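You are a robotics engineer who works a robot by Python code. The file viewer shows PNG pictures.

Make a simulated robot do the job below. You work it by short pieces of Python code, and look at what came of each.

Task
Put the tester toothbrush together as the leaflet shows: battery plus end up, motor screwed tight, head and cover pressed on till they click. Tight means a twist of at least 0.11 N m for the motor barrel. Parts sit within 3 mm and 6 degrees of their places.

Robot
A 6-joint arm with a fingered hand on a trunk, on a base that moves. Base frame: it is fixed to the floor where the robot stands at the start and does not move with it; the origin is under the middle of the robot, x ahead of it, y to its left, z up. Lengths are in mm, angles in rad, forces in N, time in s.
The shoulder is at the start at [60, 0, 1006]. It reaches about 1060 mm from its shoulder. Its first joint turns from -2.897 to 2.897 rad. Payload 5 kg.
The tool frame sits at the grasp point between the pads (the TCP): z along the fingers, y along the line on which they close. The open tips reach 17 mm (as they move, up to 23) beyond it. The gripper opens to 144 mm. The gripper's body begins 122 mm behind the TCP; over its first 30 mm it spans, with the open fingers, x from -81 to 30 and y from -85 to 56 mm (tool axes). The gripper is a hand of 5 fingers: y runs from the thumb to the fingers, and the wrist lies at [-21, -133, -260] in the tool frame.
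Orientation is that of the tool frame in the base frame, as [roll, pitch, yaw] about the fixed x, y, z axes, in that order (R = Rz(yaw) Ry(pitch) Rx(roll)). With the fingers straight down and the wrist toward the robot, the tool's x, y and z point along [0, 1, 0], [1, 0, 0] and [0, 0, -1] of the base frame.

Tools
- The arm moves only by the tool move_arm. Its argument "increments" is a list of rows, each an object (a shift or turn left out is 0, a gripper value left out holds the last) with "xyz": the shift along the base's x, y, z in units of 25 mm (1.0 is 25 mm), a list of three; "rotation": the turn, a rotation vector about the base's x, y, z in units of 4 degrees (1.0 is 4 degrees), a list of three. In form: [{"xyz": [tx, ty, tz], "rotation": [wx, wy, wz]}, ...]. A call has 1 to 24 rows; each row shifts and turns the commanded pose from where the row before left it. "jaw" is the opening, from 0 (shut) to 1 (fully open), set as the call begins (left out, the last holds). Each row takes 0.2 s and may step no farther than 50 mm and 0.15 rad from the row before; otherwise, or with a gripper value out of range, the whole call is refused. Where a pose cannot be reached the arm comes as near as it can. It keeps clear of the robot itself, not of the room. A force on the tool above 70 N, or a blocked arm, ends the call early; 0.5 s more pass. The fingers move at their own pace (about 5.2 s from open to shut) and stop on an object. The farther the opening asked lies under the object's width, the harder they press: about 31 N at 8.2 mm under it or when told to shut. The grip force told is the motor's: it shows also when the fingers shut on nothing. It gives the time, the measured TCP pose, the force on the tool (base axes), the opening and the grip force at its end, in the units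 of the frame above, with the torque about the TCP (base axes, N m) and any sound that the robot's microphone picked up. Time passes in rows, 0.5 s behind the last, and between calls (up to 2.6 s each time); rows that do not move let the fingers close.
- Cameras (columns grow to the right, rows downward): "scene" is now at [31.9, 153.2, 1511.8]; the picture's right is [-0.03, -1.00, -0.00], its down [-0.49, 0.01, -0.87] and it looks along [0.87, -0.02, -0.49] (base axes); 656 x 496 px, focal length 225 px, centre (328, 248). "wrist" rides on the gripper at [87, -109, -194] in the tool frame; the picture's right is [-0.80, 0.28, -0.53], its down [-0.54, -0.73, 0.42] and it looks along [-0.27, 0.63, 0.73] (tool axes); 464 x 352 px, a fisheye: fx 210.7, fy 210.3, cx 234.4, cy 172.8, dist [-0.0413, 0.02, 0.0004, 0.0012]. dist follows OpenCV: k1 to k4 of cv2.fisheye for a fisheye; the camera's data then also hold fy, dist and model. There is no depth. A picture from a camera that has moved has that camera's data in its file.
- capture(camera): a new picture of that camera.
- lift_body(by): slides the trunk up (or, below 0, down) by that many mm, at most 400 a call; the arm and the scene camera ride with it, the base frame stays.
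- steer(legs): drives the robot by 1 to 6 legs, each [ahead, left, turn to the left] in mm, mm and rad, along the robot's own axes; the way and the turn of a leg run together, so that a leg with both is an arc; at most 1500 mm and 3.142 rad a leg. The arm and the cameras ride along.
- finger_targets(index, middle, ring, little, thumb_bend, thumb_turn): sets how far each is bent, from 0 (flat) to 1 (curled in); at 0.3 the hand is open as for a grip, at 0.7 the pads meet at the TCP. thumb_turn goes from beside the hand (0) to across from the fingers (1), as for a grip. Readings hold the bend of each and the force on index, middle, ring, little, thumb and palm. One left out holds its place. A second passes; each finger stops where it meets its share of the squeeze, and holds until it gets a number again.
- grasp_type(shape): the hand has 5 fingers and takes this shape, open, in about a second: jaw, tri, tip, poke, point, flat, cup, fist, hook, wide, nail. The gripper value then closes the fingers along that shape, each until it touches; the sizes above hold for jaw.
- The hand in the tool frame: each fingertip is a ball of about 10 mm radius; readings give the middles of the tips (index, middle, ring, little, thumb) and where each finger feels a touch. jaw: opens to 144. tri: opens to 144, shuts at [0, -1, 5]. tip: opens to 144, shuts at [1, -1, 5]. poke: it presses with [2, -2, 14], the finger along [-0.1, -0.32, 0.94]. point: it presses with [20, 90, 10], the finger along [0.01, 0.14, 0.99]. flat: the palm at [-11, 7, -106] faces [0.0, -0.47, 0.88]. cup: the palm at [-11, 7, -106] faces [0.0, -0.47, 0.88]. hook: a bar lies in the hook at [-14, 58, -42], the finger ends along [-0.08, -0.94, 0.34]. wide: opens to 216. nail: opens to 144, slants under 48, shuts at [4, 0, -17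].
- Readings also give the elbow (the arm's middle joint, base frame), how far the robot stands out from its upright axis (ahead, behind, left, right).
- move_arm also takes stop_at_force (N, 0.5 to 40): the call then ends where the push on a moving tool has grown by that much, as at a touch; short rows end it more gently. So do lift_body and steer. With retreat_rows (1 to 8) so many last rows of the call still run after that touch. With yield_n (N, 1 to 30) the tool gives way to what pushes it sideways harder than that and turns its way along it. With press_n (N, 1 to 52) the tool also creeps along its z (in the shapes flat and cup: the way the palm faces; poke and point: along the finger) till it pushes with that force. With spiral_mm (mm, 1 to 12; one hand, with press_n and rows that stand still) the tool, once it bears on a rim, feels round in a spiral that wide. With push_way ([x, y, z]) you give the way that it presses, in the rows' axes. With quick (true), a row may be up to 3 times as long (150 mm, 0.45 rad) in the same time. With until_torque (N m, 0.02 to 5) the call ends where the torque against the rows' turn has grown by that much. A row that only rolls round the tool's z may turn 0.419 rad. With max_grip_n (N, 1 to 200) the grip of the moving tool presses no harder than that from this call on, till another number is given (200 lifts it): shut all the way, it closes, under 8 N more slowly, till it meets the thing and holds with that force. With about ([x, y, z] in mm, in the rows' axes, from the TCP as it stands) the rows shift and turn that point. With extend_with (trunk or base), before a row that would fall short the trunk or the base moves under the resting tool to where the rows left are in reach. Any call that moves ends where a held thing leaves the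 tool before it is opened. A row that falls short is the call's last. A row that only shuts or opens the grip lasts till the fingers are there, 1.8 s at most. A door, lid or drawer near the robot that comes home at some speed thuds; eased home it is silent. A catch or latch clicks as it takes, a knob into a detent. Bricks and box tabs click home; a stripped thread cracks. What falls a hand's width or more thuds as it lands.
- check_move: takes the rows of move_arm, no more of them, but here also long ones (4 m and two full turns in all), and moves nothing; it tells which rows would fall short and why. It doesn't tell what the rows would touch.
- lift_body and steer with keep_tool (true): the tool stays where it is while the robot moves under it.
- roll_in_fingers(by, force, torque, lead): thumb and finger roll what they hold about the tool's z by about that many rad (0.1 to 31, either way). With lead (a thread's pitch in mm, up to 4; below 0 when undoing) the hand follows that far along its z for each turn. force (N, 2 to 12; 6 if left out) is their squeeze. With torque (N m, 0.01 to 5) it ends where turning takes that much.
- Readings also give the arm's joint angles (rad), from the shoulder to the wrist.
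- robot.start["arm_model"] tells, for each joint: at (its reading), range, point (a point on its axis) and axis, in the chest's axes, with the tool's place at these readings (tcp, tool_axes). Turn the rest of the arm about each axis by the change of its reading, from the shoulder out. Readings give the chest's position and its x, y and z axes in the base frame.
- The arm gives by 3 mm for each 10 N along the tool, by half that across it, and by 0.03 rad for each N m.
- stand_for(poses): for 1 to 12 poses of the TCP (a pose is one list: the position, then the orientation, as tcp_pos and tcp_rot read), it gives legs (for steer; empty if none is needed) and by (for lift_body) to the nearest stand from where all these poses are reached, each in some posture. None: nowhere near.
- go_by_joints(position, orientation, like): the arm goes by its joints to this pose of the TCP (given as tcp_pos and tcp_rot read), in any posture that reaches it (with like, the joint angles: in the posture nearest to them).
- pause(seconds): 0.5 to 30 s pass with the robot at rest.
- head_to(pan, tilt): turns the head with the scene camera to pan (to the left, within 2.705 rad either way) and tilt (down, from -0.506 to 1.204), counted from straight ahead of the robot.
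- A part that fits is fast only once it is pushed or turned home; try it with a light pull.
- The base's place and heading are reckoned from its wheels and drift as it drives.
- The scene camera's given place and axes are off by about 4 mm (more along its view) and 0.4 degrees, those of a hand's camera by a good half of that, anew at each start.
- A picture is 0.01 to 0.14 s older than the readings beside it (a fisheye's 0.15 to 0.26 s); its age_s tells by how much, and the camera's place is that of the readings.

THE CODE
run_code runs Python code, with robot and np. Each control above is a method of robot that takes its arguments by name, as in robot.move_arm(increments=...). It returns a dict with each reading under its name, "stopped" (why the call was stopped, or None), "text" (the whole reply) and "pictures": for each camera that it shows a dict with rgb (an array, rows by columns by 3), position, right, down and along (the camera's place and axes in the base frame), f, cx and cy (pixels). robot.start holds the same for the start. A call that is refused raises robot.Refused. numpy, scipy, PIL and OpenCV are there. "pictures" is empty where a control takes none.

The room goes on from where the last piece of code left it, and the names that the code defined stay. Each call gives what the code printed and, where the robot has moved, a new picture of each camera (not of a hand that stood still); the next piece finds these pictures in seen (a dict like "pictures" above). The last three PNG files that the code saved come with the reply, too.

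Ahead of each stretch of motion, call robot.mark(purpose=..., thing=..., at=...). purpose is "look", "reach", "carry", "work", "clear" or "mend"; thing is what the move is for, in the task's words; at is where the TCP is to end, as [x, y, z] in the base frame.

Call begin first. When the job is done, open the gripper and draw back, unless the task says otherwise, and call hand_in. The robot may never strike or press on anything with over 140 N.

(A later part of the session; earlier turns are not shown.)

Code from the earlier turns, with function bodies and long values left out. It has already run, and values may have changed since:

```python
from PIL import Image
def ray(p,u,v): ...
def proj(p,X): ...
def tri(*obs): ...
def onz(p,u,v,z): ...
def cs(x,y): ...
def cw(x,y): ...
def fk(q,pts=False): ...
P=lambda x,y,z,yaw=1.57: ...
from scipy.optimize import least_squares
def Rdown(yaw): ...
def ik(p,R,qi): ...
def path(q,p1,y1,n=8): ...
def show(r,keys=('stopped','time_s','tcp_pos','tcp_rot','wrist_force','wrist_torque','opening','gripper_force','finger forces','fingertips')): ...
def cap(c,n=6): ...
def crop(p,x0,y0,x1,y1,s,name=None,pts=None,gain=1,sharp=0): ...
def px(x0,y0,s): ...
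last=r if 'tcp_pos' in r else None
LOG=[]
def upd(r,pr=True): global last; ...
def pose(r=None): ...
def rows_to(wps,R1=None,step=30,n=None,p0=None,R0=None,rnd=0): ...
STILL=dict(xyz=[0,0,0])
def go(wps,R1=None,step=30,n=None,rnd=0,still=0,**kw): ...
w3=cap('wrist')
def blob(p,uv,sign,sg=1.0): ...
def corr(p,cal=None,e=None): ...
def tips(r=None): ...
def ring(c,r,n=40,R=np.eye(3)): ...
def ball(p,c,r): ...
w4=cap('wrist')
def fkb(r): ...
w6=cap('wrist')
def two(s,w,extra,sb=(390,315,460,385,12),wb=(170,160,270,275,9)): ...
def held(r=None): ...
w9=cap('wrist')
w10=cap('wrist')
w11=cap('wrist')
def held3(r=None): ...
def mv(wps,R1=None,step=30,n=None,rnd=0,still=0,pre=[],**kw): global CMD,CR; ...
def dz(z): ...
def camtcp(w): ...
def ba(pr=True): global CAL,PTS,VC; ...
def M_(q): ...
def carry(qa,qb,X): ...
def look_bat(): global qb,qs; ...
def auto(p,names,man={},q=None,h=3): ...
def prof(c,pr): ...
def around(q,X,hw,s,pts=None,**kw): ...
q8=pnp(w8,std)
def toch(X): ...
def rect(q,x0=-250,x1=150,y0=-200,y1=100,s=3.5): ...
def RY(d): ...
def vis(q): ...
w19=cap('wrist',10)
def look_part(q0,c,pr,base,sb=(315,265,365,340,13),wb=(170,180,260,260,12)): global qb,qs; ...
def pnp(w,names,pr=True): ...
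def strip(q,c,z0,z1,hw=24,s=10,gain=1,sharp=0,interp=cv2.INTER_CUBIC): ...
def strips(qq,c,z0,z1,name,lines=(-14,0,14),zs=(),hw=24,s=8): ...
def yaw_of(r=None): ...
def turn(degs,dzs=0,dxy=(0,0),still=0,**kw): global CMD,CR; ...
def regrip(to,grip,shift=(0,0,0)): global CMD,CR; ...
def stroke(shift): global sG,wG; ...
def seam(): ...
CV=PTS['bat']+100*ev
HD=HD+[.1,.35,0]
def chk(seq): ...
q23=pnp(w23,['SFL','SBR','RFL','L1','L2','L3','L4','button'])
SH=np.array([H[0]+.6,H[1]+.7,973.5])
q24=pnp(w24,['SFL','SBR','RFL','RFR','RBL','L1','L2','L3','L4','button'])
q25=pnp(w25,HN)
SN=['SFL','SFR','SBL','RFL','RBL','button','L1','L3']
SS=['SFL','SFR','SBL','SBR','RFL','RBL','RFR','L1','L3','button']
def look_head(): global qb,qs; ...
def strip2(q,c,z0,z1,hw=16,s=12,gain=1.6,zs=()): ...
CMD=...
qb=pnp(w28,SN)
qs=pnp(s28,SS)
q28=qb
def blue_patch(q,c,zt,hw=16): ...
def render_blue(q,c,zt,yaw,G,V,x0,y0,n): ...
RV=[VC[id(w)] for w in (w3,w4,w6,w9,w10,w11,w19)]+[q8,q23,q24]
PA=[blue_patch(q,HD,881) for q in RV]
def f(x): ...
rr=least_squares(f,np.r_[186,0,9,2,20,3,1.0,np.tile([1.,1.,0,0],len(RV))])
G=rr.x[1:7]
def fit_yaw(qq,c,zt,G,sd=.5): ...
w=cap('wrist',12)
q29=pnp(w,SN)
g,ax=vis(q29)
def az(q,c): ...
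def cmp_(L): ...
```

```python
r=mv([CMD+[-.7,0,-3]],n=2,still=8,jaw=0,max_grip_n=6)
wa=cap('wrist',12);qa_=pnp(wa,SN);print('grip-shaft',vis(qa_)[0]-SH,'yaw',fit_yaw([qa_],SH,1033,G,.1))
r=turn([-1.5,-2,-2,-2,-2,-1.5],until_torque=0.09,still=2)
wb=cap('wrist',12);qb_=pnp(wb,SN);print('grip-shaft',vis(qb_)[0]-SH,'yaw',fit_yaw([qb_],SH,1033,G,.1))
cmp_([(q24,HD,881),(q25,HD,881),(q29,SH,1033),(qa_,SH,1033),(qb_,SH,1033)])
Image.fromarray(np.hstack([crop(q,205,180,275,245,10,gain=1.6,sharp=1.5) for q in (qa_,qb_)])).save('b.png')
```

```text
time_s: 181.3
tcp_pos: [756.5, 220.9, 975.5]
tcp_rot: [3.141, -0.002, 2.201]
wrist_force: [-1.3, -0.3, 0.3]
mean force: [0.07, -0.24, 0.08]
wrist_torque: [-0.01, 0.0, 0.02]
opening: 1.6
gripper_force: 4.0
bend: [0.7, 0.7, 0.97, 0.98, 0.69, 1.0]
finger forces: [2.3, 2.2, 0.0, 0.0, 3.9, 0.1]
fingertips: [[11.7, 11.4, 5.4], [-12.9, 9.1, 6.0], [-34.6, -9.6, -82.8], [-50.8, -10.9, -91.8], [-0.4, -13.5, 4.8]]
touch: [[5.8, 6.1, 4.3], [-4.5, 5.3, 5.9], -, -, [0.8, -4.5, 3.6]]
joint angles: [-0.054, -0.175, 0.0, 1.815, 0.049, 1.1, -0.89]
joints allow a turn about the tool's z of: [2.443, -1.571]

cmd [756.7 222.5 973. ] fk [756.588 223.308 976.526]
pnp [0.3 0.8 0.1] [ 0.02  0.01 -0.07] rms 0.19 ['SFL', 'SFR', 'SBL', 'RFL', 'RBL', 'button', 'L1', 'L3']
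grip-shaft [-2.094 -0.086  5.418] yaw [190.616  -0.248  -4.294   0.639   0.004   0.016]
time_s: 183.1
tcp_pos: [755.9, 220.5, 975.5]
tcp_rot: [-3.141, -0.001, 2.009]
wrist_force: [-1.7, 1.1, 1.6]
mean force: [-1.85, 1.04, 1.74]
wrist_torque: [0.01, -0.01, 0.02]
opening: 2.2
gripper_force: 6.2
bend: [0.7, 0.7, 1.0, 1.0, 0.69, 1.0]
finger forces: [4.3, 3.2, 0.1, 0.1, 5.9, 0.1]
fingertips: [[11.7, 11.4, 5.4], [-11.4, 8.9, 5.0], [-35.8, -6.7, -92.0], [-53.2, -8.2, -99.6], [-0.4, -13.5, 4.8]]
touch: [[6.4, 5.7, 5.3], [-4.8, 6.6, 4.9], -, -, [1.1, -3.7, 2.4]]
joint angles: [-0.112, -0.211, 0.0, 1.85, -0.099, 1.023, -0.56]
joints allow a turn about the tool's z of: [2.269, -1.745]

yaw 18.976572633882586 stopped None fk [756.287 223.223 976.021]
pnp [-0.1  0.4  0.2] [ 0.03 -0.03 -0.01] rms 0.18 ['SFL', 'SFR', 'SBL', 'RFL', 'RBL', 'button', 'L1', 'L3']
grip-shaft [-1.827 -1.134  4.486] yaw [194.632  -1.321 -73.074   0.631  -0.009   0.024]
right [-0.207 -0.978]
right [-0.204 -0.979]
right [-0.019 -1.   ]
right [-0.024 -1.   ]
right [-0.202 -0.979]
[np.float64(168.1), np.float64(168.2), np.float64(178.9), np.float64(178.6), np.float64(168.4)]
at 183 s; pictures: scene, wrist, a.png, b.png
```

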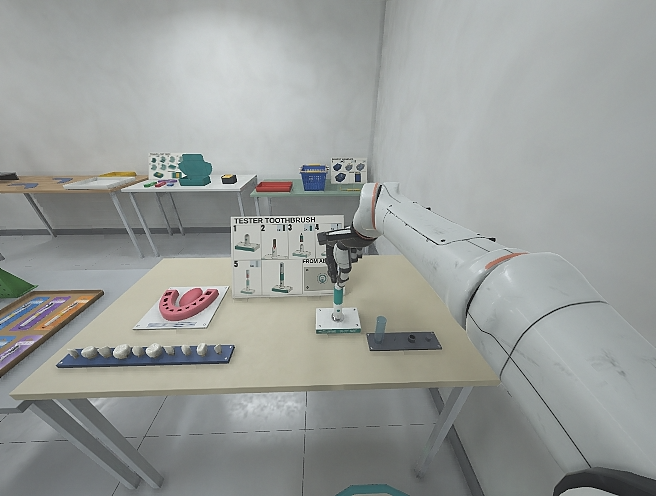

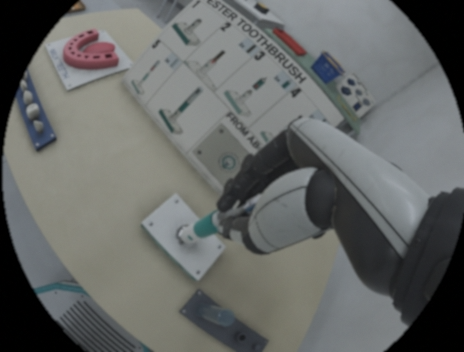

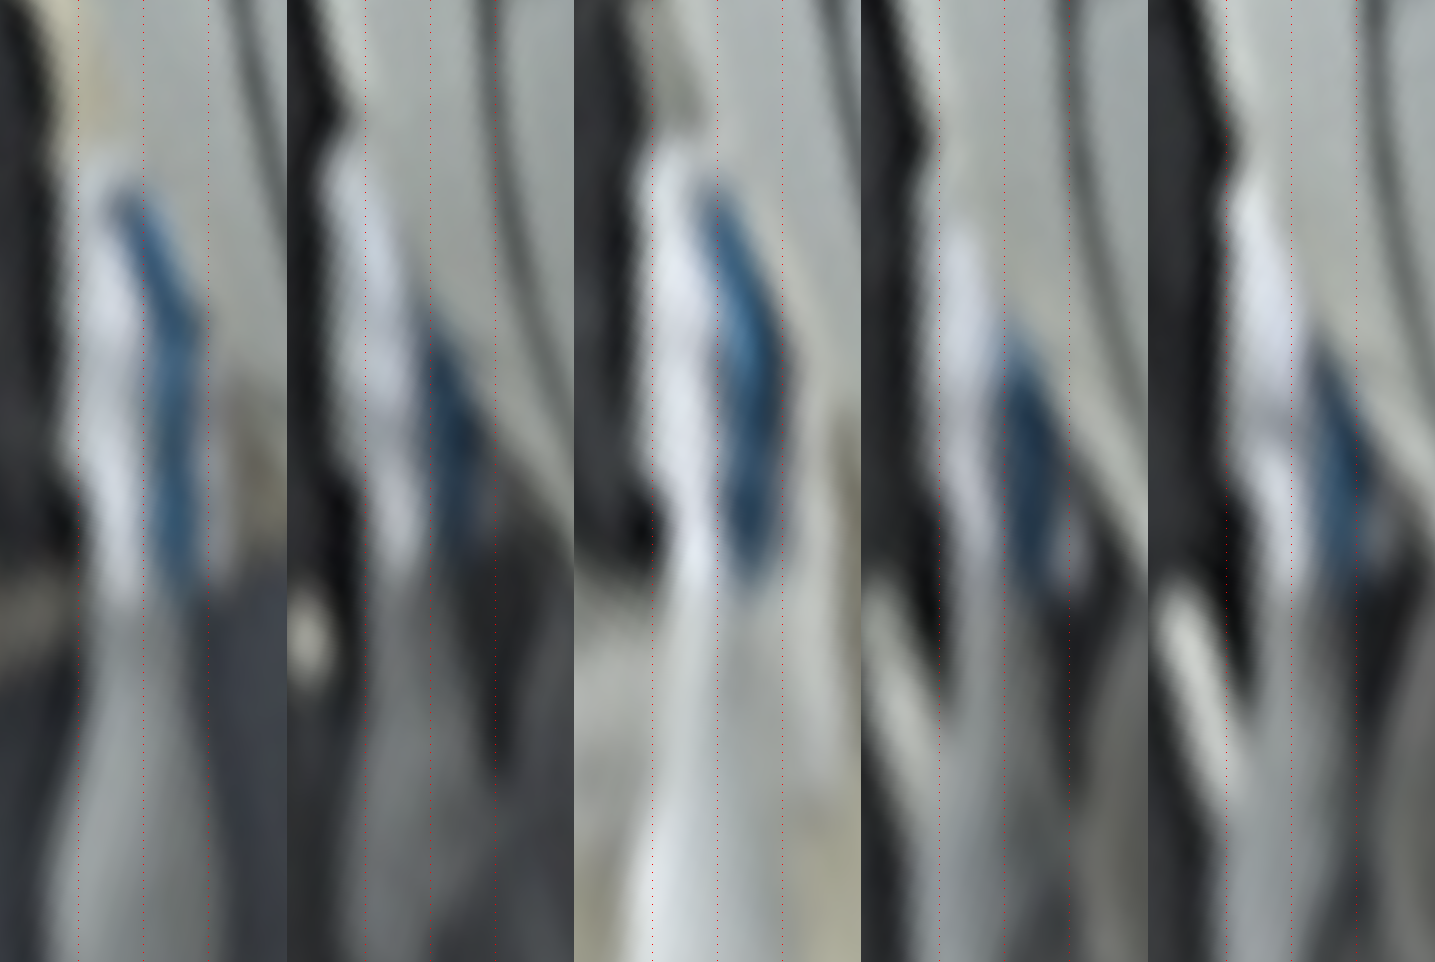

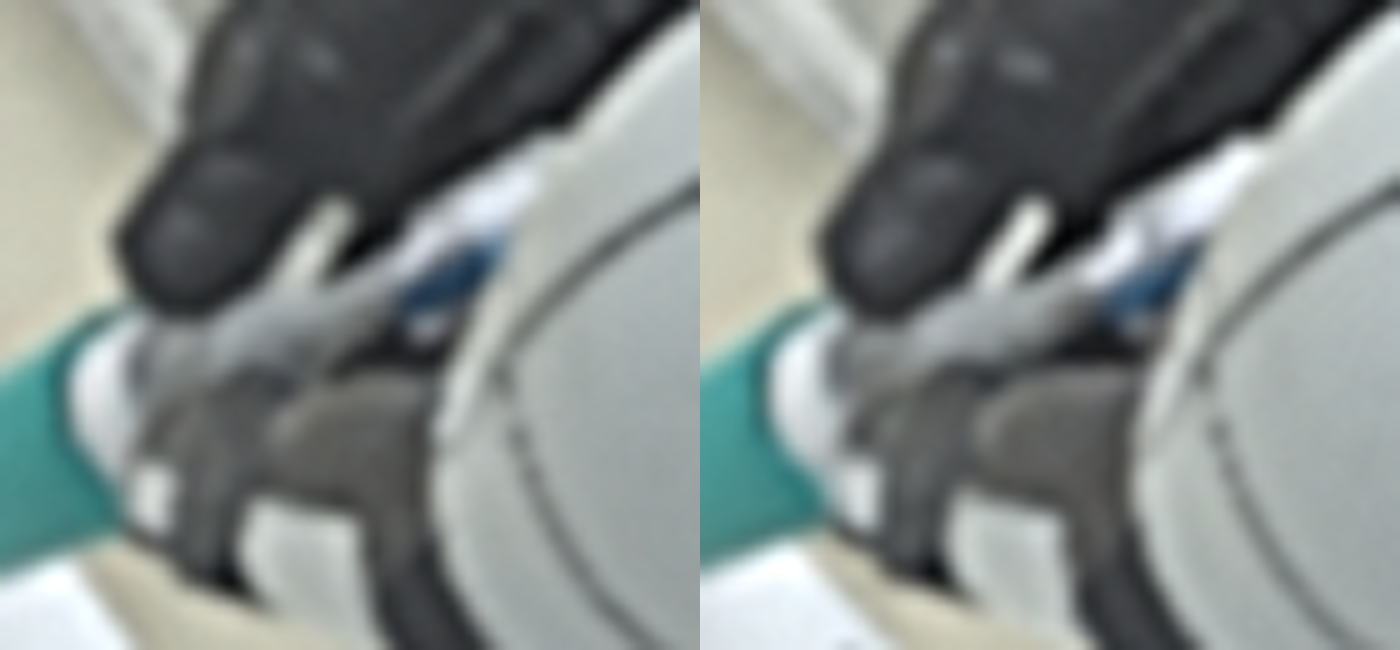

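```python
print(last['text'][:1500])
print(CMD, yaw_of())
```

```text
time_s: 183.1
tcp_pos: [755.9, 220.5, 975.5]
tcp_rot: [-3.141, -0.001, 2.009]
wrist_force: [-1.7, 1.1, 1.6]
mean force: [-1.85, 1.04, 1.74]
wrist_torque: [0.01, -0.01, 0.02]
opening: 2.2
gripper_force: 6.2
shape: tri
bend: [0.7, 0.7, 1.0, 1.0, 0.69, 1.0]
finger forces: [4.3, 3.2, 0.1, 0.1, 5.9, 0.1]
fingertips: [[11.7, 11.4, 5.4], [-11.4, 8.9, 5.0], [-35.8, -6.7, -92.0], [-53.2, -8.2, -99.6], [-0.4, -13.5, 4.8]]
touch: [[6.4, 5.7, 5.3], [-4.8, 6.6, 4.9], -, -, [1.1, -3.7, 2.4]]
joint angles: [-0.112, -0.211, 0.0, 1.85, -0.099, 1.023, -0.56]
elbow: [240.4, 56.5, 1224.9]
joints allow a turn about the tool's z of: [2.269, -1.745]
trunk travel left (down, up): [-280.0, 310.0]
robot x, y, heading: [216.4, 52.5, 0.107]
stands out: [625.0, 319.0, 319.0, 319.0]
chest position: [217.9, 58.3, 870.8]
chest axes: [[0.9943, 0.1063, -0.0003], [-0.1063, 0.9943, -0.0006], [0.0002, 0.0007, 1.0]]
head pan, tilt: [-0.024, 0.511]
[756.7 222.5 973. ] 18.976572633882586
at 183 s; pictures: none, as the robot has not moved
```

```python
robot.mark(purpose="clear", thing="brush head", at=[757,222,1058])
r=upd(robot.move_arm(increments=[STILL],jaw=46/144))
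w=cap('wrist',12);q30=pnp(w,SN)
print(fit_yaw([q30],SH,1033,G,.15))
print(fit_yaw([q24],HD,881,G,.15))
cmp_([(q24,HD,881),(q30,SH,1033),(q28,SH,1033)])
```

```text
time_s: 184.7
tcp_pos: [756.4, 221.6, 973.4]
tcp_rot: [-3.141, 0.0, 2.009]
wrist_force: [-0.1, 0.0, 0.1]
mean force: [-0.5, 0.67, 0.46]
wrist_torque: [0.0, 0.02, -0.02]
opening: 45.8
gripper_force: 0.1
bend: [0.57, 0.57, 0.95, 0.96, 0.58, 1.0]
finger forces: [0.0, 0.1, 0.0, 0.0, 0.1, 0.0]
fingertips: [[11.7, 33.1, 5.1], [-12.2, 32.9, 5.0], [-34.7, -9.7, -79.1], [-52.1, -12.1, -88.3], [-1.3, -34.6, 3.9]]
joint angles: [-0.112, -0.209, 0.0, 1.852, -0.099, 1.021, -0.562]
joints allow a turn about the tool's z of: [2.269, -1.745]

pnp [-0.2  0.7  0.6] [ 0.09 -0.09 -0.16] rms 0.20 ['SFL', 'SFR', 'SBL', 'RFL', 'RBL', 'button', 'L1', 'L3']
[190.659  -0.145   0.358   0.799  -0.039  -0.166]
[185.09   -0.778   0.329   0.664  -0.107  -0.144]
right [-0.207 -0.978]
right [-0.204 -0.979]
right [-0.016 -1.   ]
[np.float64(168.1), np.float64(168.2), np.float64(179.1)]
at 185 s; pictures: scene, wrist, a.png
```

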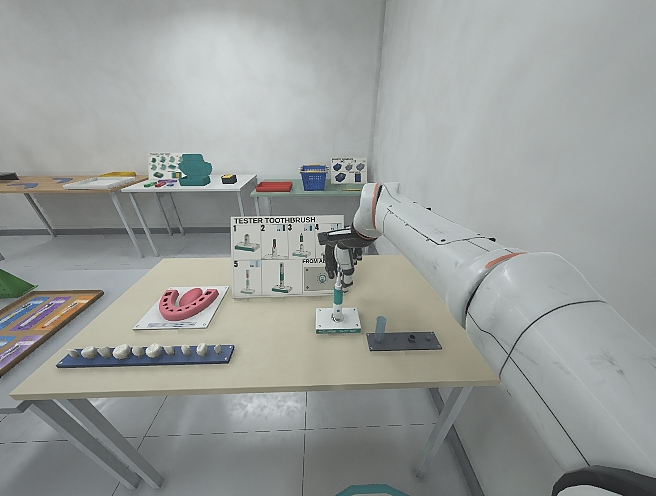

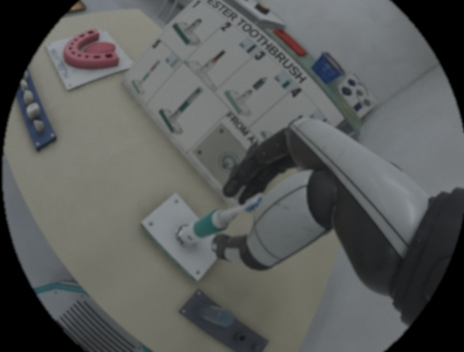

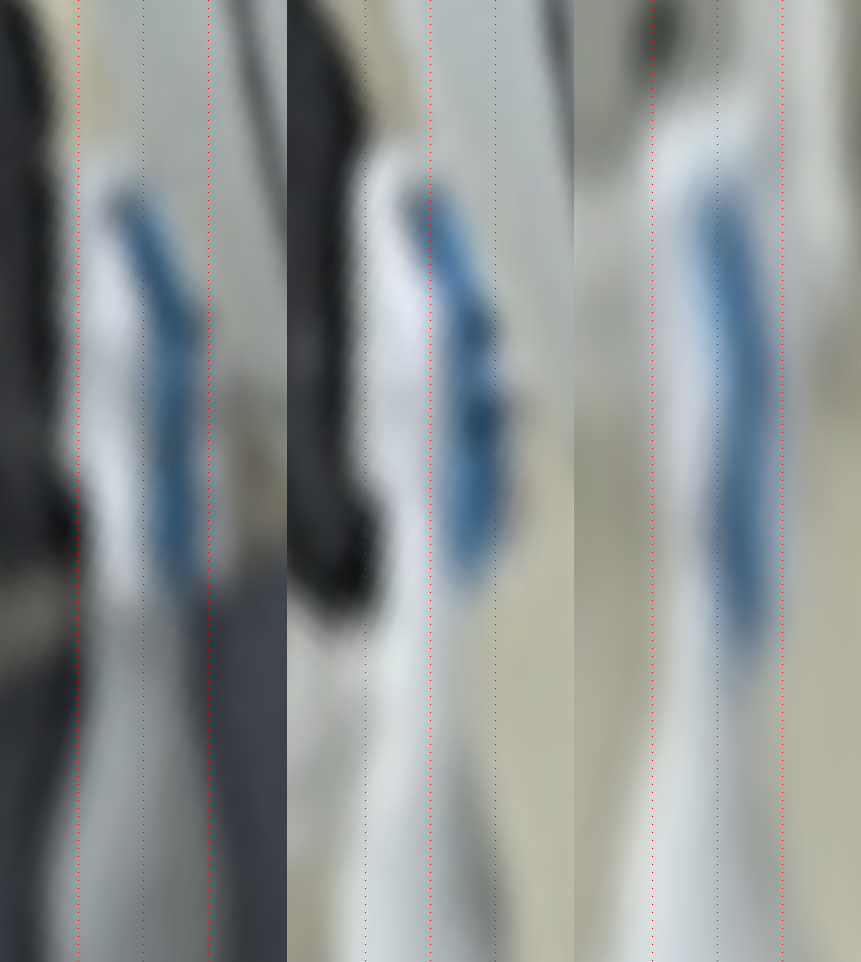

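```python
print(G)
for nm,q,c,z in [('q23',q23,HD,881),('q24',q24,HD,881),('q28',q28,SH,1033),('q29',q29,SH,1033),('q30',q30,SH,1033)]:
    print(nm,round(az(q,c),1),q['position'].round(0),[fit_yaw([q],c,z,G,sd).round(2).tolist() for sd in (.15,3)])
s=cap('scene',10)
crop(s,228,212,350,302,8,'b.png')
crop(q30,120,0,330,220,4,'c.png',gain=1.6,sharp=1.5)
```

```text
[ 0.323  8.183  3.726 18.544  2.424  1.278]
q23 168.0 [ 558.   80. 1100.] [[186.91, 0.1, 0.25, 0.25, -0.0, -0.03], [187.79, -0.09, 0.24, 0.25, 0.07, -0.16]]
q24 168.1 [ 558.   80. 1023.] [[185.09, -0.78, 0.33, 0.66, -0.11, -0.14], [188.0, 0.08, 0.32, 0.67, -0.74, -0.27]]
q28 179.1 [ 615.  226. 1254.] [[193.13, 0.13, 0.28, 0.29, 0.0, -0.04], [194.22, -0.23, 0.28, 0.29, 0.13, -0.23]]
q29 178.9 [ 618.  226. 1175.] [[197.88, 0.57, 0.3, 0.77, -0.06, -0.32], [206.05, -1.25, 0.29, 0.78, 0.69, -1.9]]
q30 168.2 [ 620.  252. 1171.] [[190.66, -0.15, 0.36, 0.8, -0.04, -0.17], [192.52, -1.06, 0.36, 0.8, 0.44, -0.68]]
at 185 s; pictures: b.png, c.png
```

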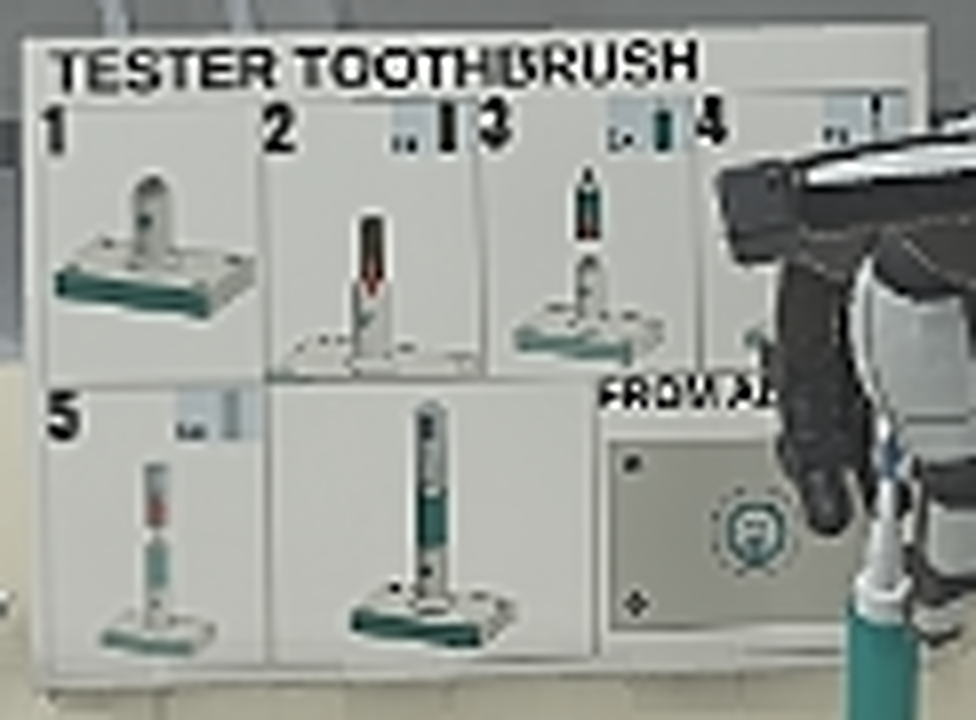

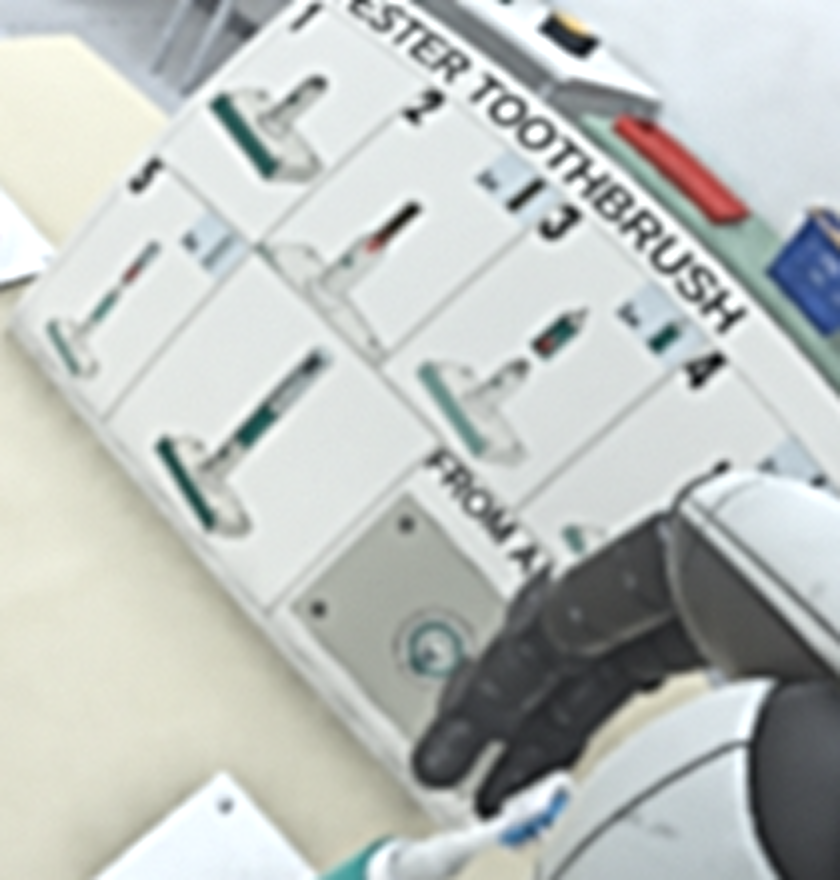

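```python
print(HD, SH)
from scipy.ndimage import map_coordinates
def plane_img(q,c,zt,s=10,hw=12,z0=-70,z1=10):
    d=np.array([c[0],c[1]])-q['position'][:2];d/=np.linalg.norm(d);rt=np.array([d[1],-d[0],0])
    xs=np.arange(-hw,hw+1e-6,1/s);zs=np.arange(z1,z0-1e-6,-1/s)
    X,Z=np.meshgrid(xs,zs);P=np.array([c[0],c[1],zt])+X[...,None]*rt+Z[...,None]*np.array([0,0,1.])
    uv=proj(q,P.reshape(-1,3))
    im=np.stack([map_coordinates(q['f32'][...,k],[uv[:,1],uv[:,0]],order=3) for k in range(3)],-1).reshape(len(zs),len(xs),3)
    return im,xs,zs
for nm,q,c,z in [('q24',q24,HD,881),('q30',q30,SH,1033),('q29',q29,SH,1033)]:
    im,xs,zs=plane_img(q,c,z)
    b=im[...,2]-im[...,0]
    out=[]
    for zz in range(-2,-36,-2):
        i=np.argmin(abs(zs-zz));row=b[i].copy();m=row[abs(xs)<8].max();wt=np.clip(row-.6*m,0,None)*(abs(xs)<8)
        out.append(round(float((wt*xs).sum()/wt.sum()),1))
    print(nm,out)
```

```text
[696.765  50.796 856.642] [758.745 223.474 973.5  ]
q24 [-0.8, -0.2, 0.2, 0.6, 1.3, 1.8, 2.1, 2.1, 2.0, 2.1, 2.2, 2.2, 2.2, 2.2, 2.3, 2.5, 2.7]
q30 [0.2, 0.7, 1.0, 1.5, 2.0, 2.4, 2.8, 2.9, 3.1, 3.2, 3.1, 3.0, 3.0, 2.9, 2.7, 2.3, 1.2]
q29 [-0.7, 0.1, 0.5, 0.9, 1.4, 1.8, 2.1, 2.2, 2.3, 2.3, 2.3, 2.2, 2.3, 2.2, 2.2, 1.9, 1.3]
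at 185 s; pictures: none, as the robot has not moved
```

```python
for l in LOG[-14:]:
    t=l['text']
    print(l['time_s'],l['tcp_pos'],fkb(l).round(1),l['wrist_force'],l['wrist_torque'],l['opening'],l['gripper_force'],l.get('stopped'),[x for x in t.split('\n') if 'heard' in x or 'mean' in x])
strips([q29,q30],SH,900,1045,'a.png',lines=(-11.5,0,11.5),zs=(949.5,957,1033),hw=24,s=7)
```

```text
161.7 [757.0, 222.3, 980.2] [757.1 223.5 981.1] [0.5, -0.1, 1.7] [-0.02, -0.01, 0.03] 1.2 6.9 None ['mean force: [-0.38, -0.27, 2.99]']
163.6 [756.5, 222.1, 977.7] [757.  223.7 978.5] [-0.3, -0.9, 5.7] [-0.01, 0.01, -0.02] 0.8 7.1 None ['mean force: [-1.02, -0.6, 6.2]']
165.3 [757.1, 222.9, 974.7] [756.6 223.6 975.2] [-2.5, -0.7, 8.6] [0.02, 0.0, 0.03] 2.7 10.1 None ['mean force: [-2.13, 0.23, 9.18]']
167.0 [754.9, 221.3, 971.1] [755.7 223.6 971.4] [-1.1, 0.5, 9.2] [0.05, 0.0, -0.02] 1.4 11.7 None ['mean force: [-1.66, -0.01, 9.51]', 'heard: snap']
167.9 [755.3, 222.9, 971.9] [756.6 224.4 972.1] [-3.3, -1.0, 8.4] [0.0, 0.02, -0.03] 0.6 12.0 None ['mean force: [-3.5, -1.1, 8.9]']
169.4 [755.7, 221.5, 971.7] [756.4 223.4 972.6] [-2.2, -0.7, 2.8] [-0.02, 0.02, 0.01] 0.7 6.7 None ['mean force: [-1.79, -0.56, 2.57]']
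170.7 [755.4, 221.0, 972.6] [756.5 222.4 973.1] [-1.0, 1.2, -0.4] [-0.02, 0.0, -0.01] 0.5 7.1 None ['mean force: [-1.75, 0.83, -0.49]']
172.0 [756.8, 222.7, 973.9] [757.  222.9 974.8] [-1.8, 0.1, -5.0] [-0.05, 0.02, 0.03] 0.5 6.5 None ['mean force: [-1.94, -0.4, -5.56]']
174.7 [756.4, 222.3, 974.2] [756.7 223.4 975.5] [0.2, -0.3, -0.5] [-0.01, 0.01, 0.01] 46.9 0.1 None ['mean force: [-0.24, 0.03, -0.98]']
176.7 [754.1, 221.2, 1057.9] [ 755.2  223.1 1058.3] [0.4, -0.2, 0.3] [-0.03, 0.0, 0.0] 46.9 0.0 None []
178.8 [756.6, 223.2, 978.7] [757.4 223.6 979.5] [0.7, 0.1, 0.2] [0.04, -0.01, 0.02] 46.9 0.0 None ['mean force: [-0.22, 0.06, -0.07]']
181.3 [756.5, 220.9, 975.5] [756.6 223.3 976.5] [-1.3, -0.3, 0.3] [-0.01, 0.0, 0.02] 1.6 4.0 None ['mean force: [0.07, -0.24, 0.08]']
183.1 [755.9, 220.5, 975.5] [756.3 223.2 976. ] [-1.7, 1.1, 1.6] [0.01, -0.01, 0.02] 2.2 6.2 None ['mean force: [-1.85, 1.04, 1.74]']
184.7 [756.4, 221.6, 973.4] [756.7 222.7 974. ] [-0.1, 0.0, 0.1] [0.0, 0.02, -0.02] 45.8 0.1 None ['mean force: [-0.5, 0.67, 0.46]']
right = [-0.019 -1.   ]
right = [-0.204 -0.979]
at 185 s; pictures: a.png
```

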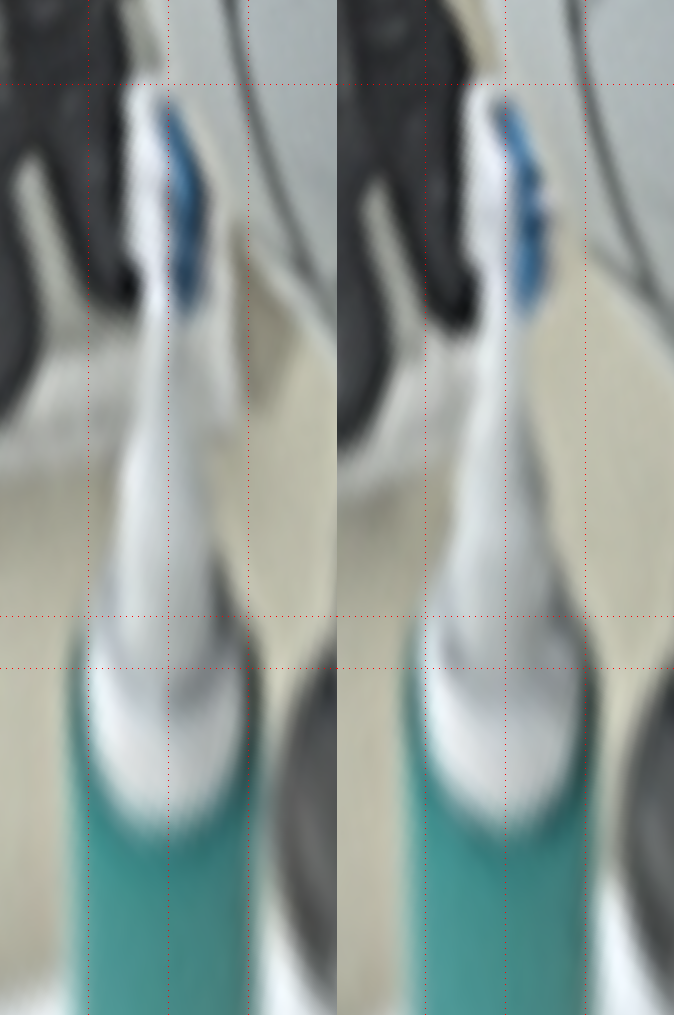

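```python
robot.mark(purpose="work", thing="brush head", at=[757,222.5,977])
r=upd(robot.move_arm(increments=[STILL]*3,jaw=0,max_grip_n=6))
print(fkb(r))
r=upd(robot.move_arm(increments=[dz(1.5),dz(1.5),STILL,STILL,STILL],stop_at_force=4))
print(fkb(r),r['stopped'])
```

```text
time_s: 187.6
tcp_pos: [755.9, 221.7, 973.0]
tcp_rot: [-3.141, 0.0, 2.009]
wrist_force: [-2.0, -2.0, -0.1]
mean force: [-0.6, -0.53, 0.23]
wrist_torque: [-0.02, 0.03, 0.02]
opening: 2.2
gripper_force: 5.7
bend: [0.69, 0.7, 1.0, 1.0, 0.69, 1.0]
finger forces: [2.7, 2.1, 0.0, 0.0, 5.9, 0.0]
fingertips: [[11.5, 13.2, 5.4], [-11.4, 7.7, 4.8], [-35.9, -8.3, -90.2], [-51.8, -8.8, -97.3], [0.0, -12.1, 4.3]]
touch: [[5.8, 7.4, 5.4], [-4.2, 5.6, 5.0], -, -, [0.8, -3.2, 3.0]]
joint angles: [-0.112, -0.211, 0.0, 1.852, -0.099, 1.021, -0.56]
joints allow a turn about the tool's z of: [2.269, -1.745]

[756.396 222.611 975.123]
time_s: 188.8
tcp_pos: [754.8, 220.5, 975.0]
tcp_rot: [-3.141, 0.0, 2.009]
wrist_force: [-1.1, -0.8, 0.1]
wrist_torque: [0.0, 0.0, -0.02]
opening: 1.3
gripper_force: 5.8
bend: [0.68, 0.7, 1.0, 1.0, 0.7, 1.0]
finger forces: [2.6, 2.7, 0.0, 0.1, 6.0, 0.0]
fingertips: [[11.5, 13.2, 5.4], [-11.4, 7.7, 4.8], [-35.6, -6.8, -93.2], [-52.0, -7.7, -100.0], [0.0, -12.1, 4.3]]
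touch: [[6.0, 8.2, 5.7], [-4.6, 5.3, 5.3], -, -, [0.7, -3.5, 3.1]]
joint angles: [-0.112, -0.211, 0.0, 1.852, -0.101, 1.023, -0.56]
joints allow a turn about the tool's z of: [2.269, -1.745]
stopped in row 3: the force on the tool changed by as much as was asked; the commanded pose now lies on the row's line, as far along as the tool got

[756.022 222.401 974.801] stopped in row 3: the force on the tool changed by as much as was asked; the commanded pose now lies on the row's line, as far along as the tool got
at 189 s; pictures: scene, wrist
```

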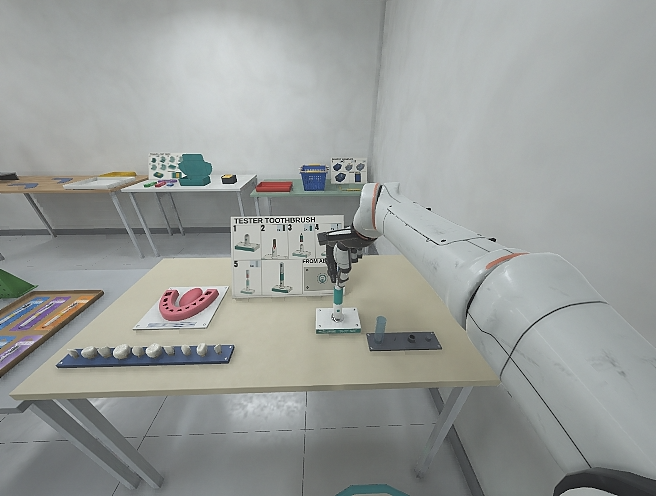

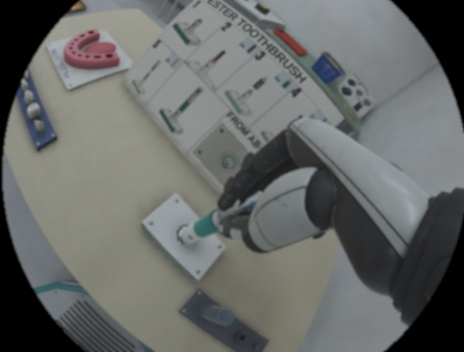

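```python
CMD=(pose()[0]+fkb(last))/2;CR=pose()[1];print(CMD,yaw_of())
for y in (45,55):
    print('yaw',y)
    chk([([756.5,222.5,1058],RY(19)),([725,163,1050],RY((y+19)/2)),([691,100,950],RY(y)),([691,100,873],RY(y)),([691,100,960],RY(y)),([715,145,1050],RY(y)),([738,186,1112],RY(y)),([756,223,1112],RY(y))])
```

```text
[755.411 221.451 974.901] 18.976572633882586
yaw 45
every row is in reach
fingertips at the last pose, as now bent (base frame): [[755.0, 240.0, 1107.0], [771.0, 221.0, 1107.0], [780.0, 194.0, 1205.0], [792.0, 183.0, 1212.0], [749.0, 213.0, 1108.0]]

yaw 55
every row is in reach
fingertips at the last pose, as now bent (base frame): [[752.0, 239.0, 1107.0], [771.0, 223.0, 1107.0], [784.0, 199.0, 1205.0], [798.0, 190.0, 1212.0], [750.0, 212.0, 1108.0]]

at 189 s; pictures: scene, wrist
```

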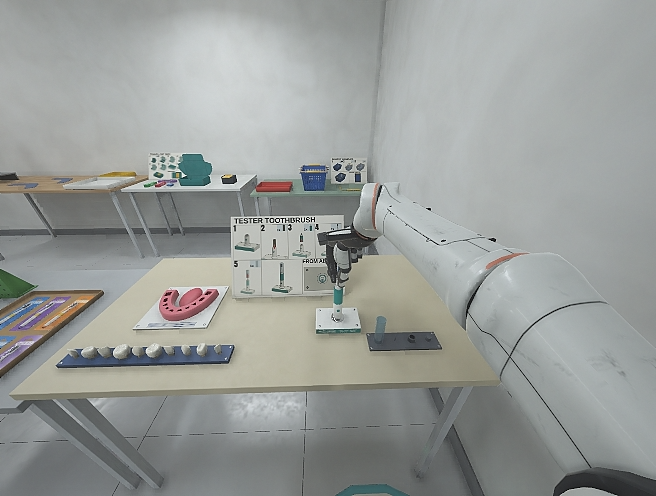

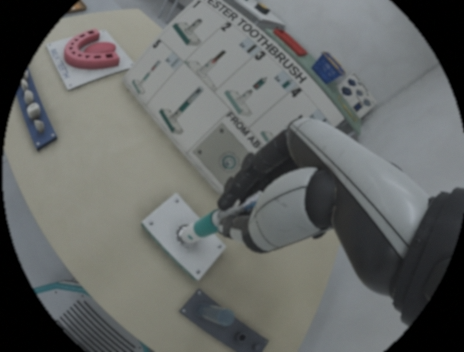

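```python
robot.mark(purpose="clear", thing="brush head", at=[756.5,222.5,1058])
r=upd(robot.move_arm(increments=[STILL],jaw=48/144),pr=False);print(r['tcp_pos'],fkb(r),r['opening'],r['wrist_force'])
w=cap('wrist',12);q31=pnp(w,SN)
print(fit_yaw([q31],SH,1033,G,.15))
def blue_line(q,c,z):
    im,xs,zs=plane_img(q,c,z);b=im[...,2]-im[...,0];out=[]
    for zz in range(-2,-36,-2):
        i=np.argmin(abs(zs-zz));row=b[i].copy();m=row[abs(xs)<8].max();wt=np.clip(row-.6*m,0,None)*(abs(xs)<8)
        out.append(round(float((wt*xs).sum()/wt.sum()),1))
    return out
print(blue_line(q31,SH,1033))
cmp_([(q24,HD,881),(q30,SH,1033),(q31,SH,1033)])
```

```text
[755.2, 220.9, 975.3] [756.61  222.621 975.81 ] 49.1 [0.1, -0.3, 0.1]
pnp [-0.3  0.6 -0.1] [ 0.04 -0.05 -0.07] rms 0.18 ['SFL', 'SFR', 'SBL', 'RFL', 'RBL', 'button', 'L1', 'L3']
[184.707  -0.832   0.427   0.808  -0.232  -0.52 ]
[-1.6, -0.9, -0.4, 0.1, 0.6, 1.1, 1.5, 1.6, 1.7, 1.7, 1.8, 1.8, 1.8, 1.8, 1.8, 1.5, 0.8]
right [-0.207 -0.978]
right [-0.204 -0.979]
right [-0.208 -0.978]
[np.float64(168.1), np.float64(168.2), np.float64(168.0)]
at 191 s; pictures: scene, wrist, a.png
```

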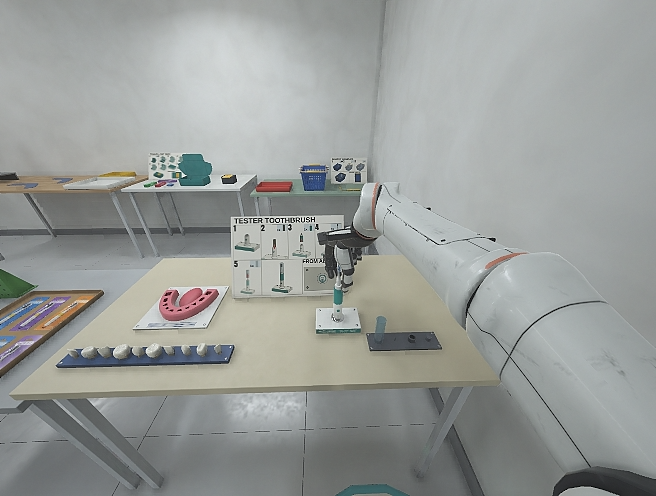

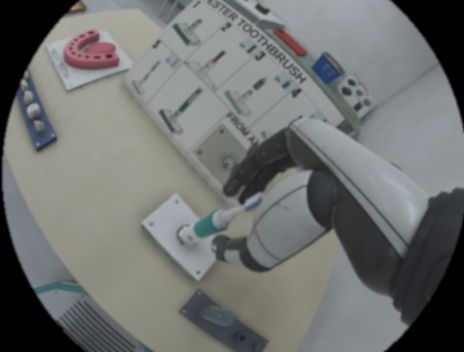

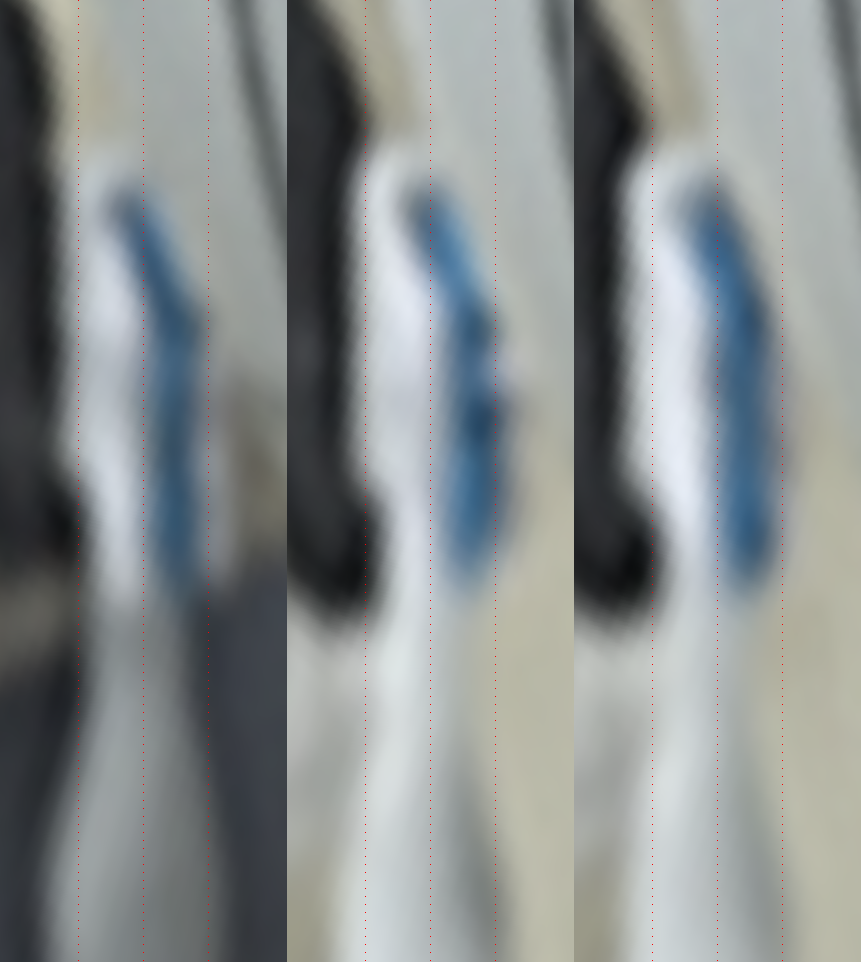

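```python
CMD=np.array([756.,221.8,975.3]);CR=pose()[1]
up=rows_to([[756.3,222.3,1058]],None,30,4,p0=CMD,R0=CR)
r=upd(robot.move_arm(increments=up),pr=False) if False else None
robot.mark(purpose="reach", thing="cover", at=[690.5,99.5,925])
pre=[dz(14),dz(23),dz(24),dz(21)]
r=mv([[745,200,1064],[705,125,1030],[690.5,99.5,970],[690.5,99.5,925]],RY(50),step=32,rnd=30,pre=pre,still=2)
w=cap('wrist',12)
print({k:proj(corr(w),PTS[k]).round(0).tolist() for k in PTS})
```

```text
time_s: 193.7
tcp_pos: [690.1, 99.5, 923.6]
tcp_rot: [-3.141, -0.007, 2.548]
wrist_force: [1.2, 0.0, -0.5]
mean force: [0.13, 0.14, -0.93]
wrist_torque: [0.0, 0.0, 0.02]
opening: 49.3
gripper_force: 0.0
bend: [0.57, 0.57, 0.95, 0.96, 0.56, 1.0]
finger forces: [0.0, 0.0, 0.0, 0.0, 0.0, 0.0]
fingertips: [[12.0, 33.7, 6.1], [-11.3, 34.2, 5.1], [-34.6, -10.3, -77.9], [-52.1, -12.1, -88.4], [-1.2, -35.2, 3.6]]
joint angles: [0.346, -0.23, 0.0, 1.993, 0.239, 1.433, -1.81]
joints allow a turn about the tool's z of: [0.698, -1.047]

cmd [690.5  99.5 925. ] fk [690.404 100.518 924.221]
{'L1': [283.0, 111.0], 'L2': [303.0, 152.0], 'L3': [259.0, 123.0], 'L4': [277.0, 164.0], 'RBL': [203.0, 218.0], 'RBR': [237.0, 323.0], 'RFL': [178.0, 222.0], 'RFR': [215.0, 334.0], 'SBL': [227.0, 139.0], 'SBR': [244.0, 191.0], 'SFL': [198.0, 138.0], 'SFR': [214.0, 195.0], 'bat': [229.0, 294.0], 'button': [227.0, 153.0], 'cover': [222.0, 222.0], 'head': [227.0, 260.0], 'hole': [243.0, 144.0], 'shaft': [252.0, 327.0]}
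at 194 s; pictures: scene, wrist
```

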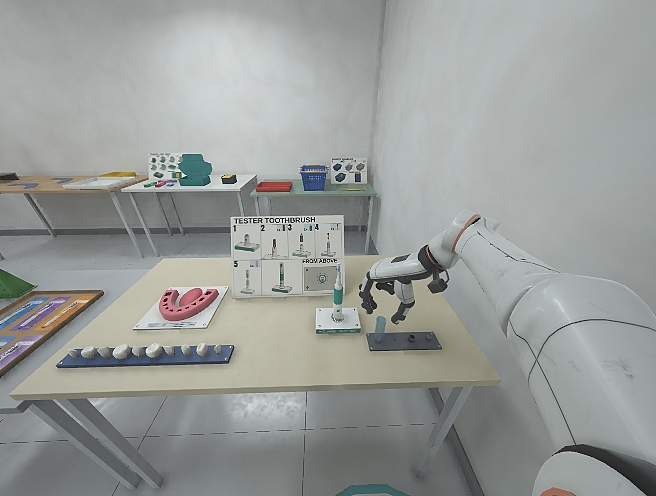

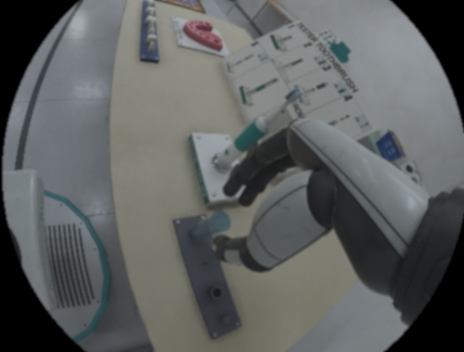

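```python
CN=['SFL','SBL','SFR','RFL','RFR','RBR','L1','L3','button']
q32=pnp(w,CN);s=cap('scene',8);s32=pnp(s,SS)
print(vis(q32),CV)
strips([q32,q31,s32],CV,795,915,'a.png',lines=(-12.5,0,12.5),zs=(806,895),hw=22,s=7)
crop(q32,170,190,260,270,11,'b.png',pts=prof(CV,[(806,12.5),(895,12.5)]),gain=1.7,sharp=1.5)
strips([q32,s32],SH,880,1045,'c.png',lines=(-11.5,0,11.5),zs=(949.5,957,1033),hw=24,s=6)
```

```text
pnp [ 1.1 -0.8 -1.7] [ 0.06  0.02 -0.01] rms 0.20 ['SFL', 'SBL', 'SFR', 'RFL', 'RFR', 'RBR', 'L1', 'button']
pnp [-0.1 -0.4  0.4] [-0.    0.02  0.09] rms 0.21 ['SFL', 'SFR', 'SBL', 'SBR', 'RBL', 'RFR', 'L1', 'L3', 'button']
(array([690.384, 100.768, 924.882]), array([ 0.002, -0.004,  1.   ])) [691.199 100.146 856.642]
right = [ 0.318 -0.948]
right = [-0.906 -0.423]
right = [-0.233 -0.972]
right = [ 0.642 -0.767]
right = [ 0.026 -1.   ]
at 194 s; pictures: a.png, b.png, c.png
```

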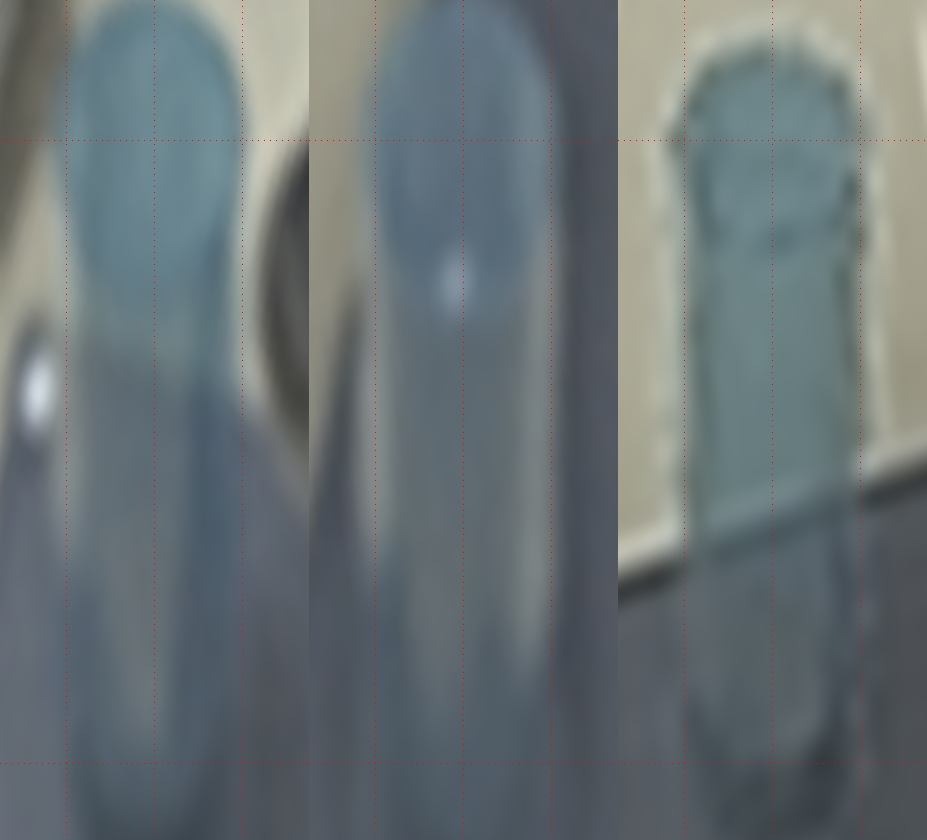

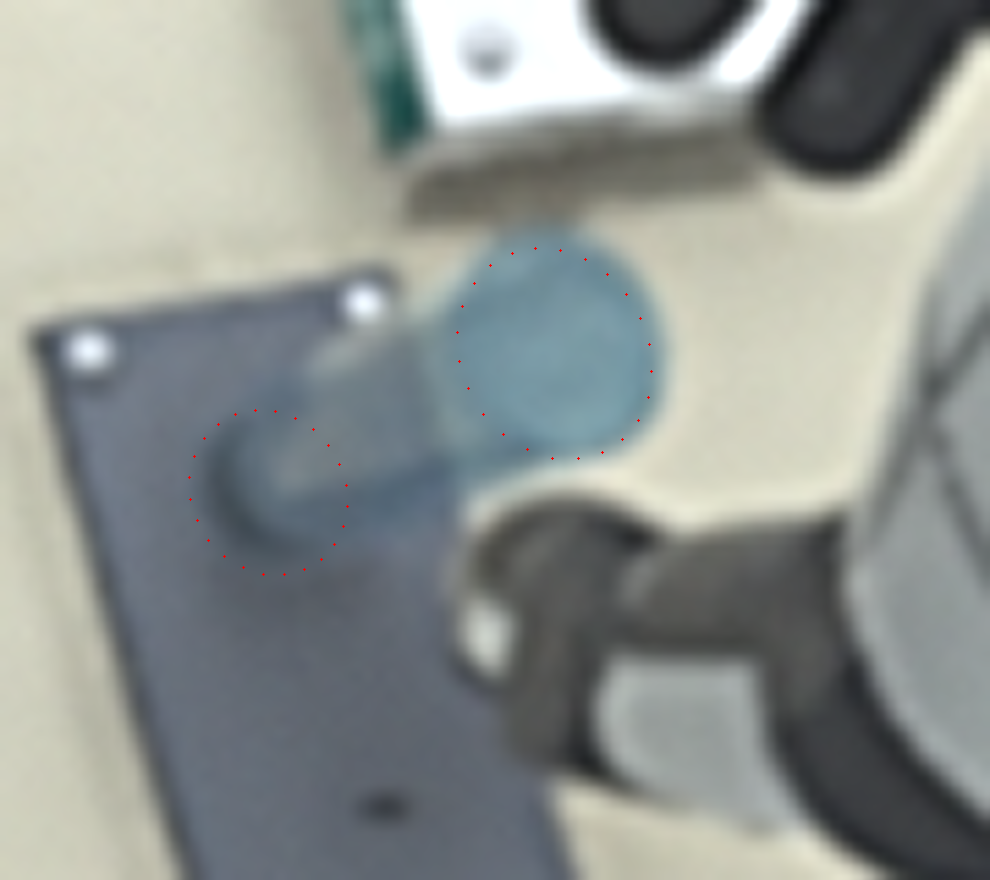

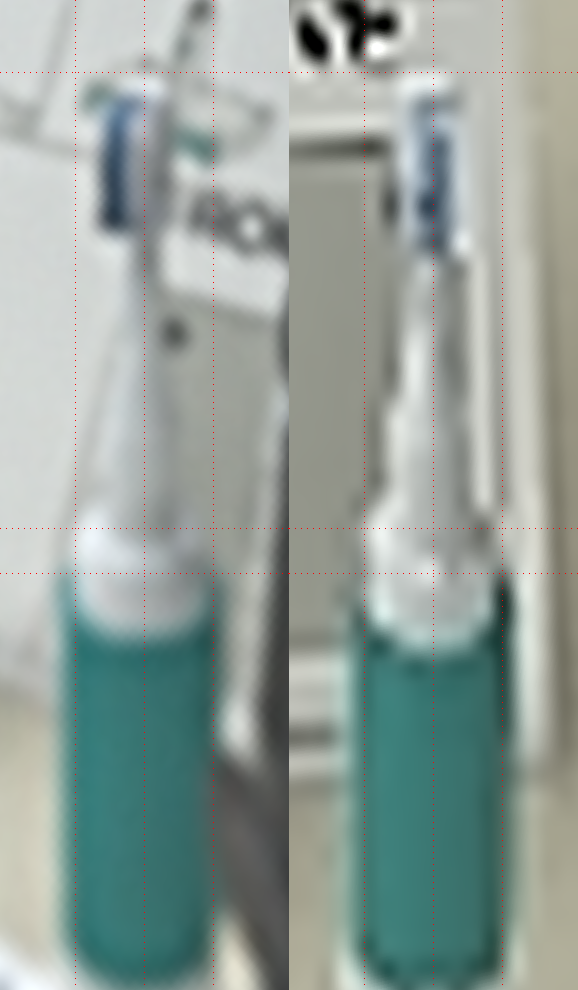

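```python
CV=np.array([691.3,100.8,856.6])
robot.mark(purpose="reach", thing="cover", at=[691.2,99.6,874])
r=mv([[691.2,99.6,874]],None,n=4,still=2)
w=cap('wrist',12);q33=pnp(w,CN);print(vis(q33))
crop(q33,170,170,280,270,9,'b.png',pts=prof(CV,[(806,13),(895,13)]),gain=1.7,sharp=1.5)
strips([q33],CV,780,925,'a.png',lines=(-13,0,13),zs=(806,895),hw=40,s=6)
```

```text
time_s: 195.0
tcp_pos: [691.4, 97.7, 873.8]
tcp_rot: [-3.14, -0.005, 2.546]
wrist_force: [-0.2, -0.4, -0.7]
mean force: [0.1, 0.44, -0.57]
wrist_torque: [-0.01, 0.03, -0.02]
opening: 49.3
gripper_force: 0.0
bend: [0.57, 0.57, 0.95, 0.96, 0.56, 1.0]
finger forces: [0.0, 0.0, 0.1, 0.1, 0.0, 0.1]
fingertips: [[12.0, 33.7, 6.1], [-11.3, 34.2, 5.1], [-34.6, -10.3, -77.9], [-52.1, -12.1, -88.4], [-1.2, -35.2, 3.6]]
joint angles: [0.347, -0.204, 0.0, 2.094, 0.316, 1.309, -1.85]
joints allow a turn about the tool's z of: [0.873, -1.047]

cmd [691.2  99.6 874. ] fk [691.023  99.682 873.386]
pnp [-0.8 -0.1 -0.7] [0.1  0.04 0.14] rms 0.23 ['SFL', 'SBL', 'RFL', 'RFR', 'RBR', 'button']
(array([690.632,  99.605, 874.917]), array([ 0.001, -0.005,  1.   ]))
right = [ 0.329 -0.944]
at 195 s; pictures: scene, wrist, b.png, a.png
```

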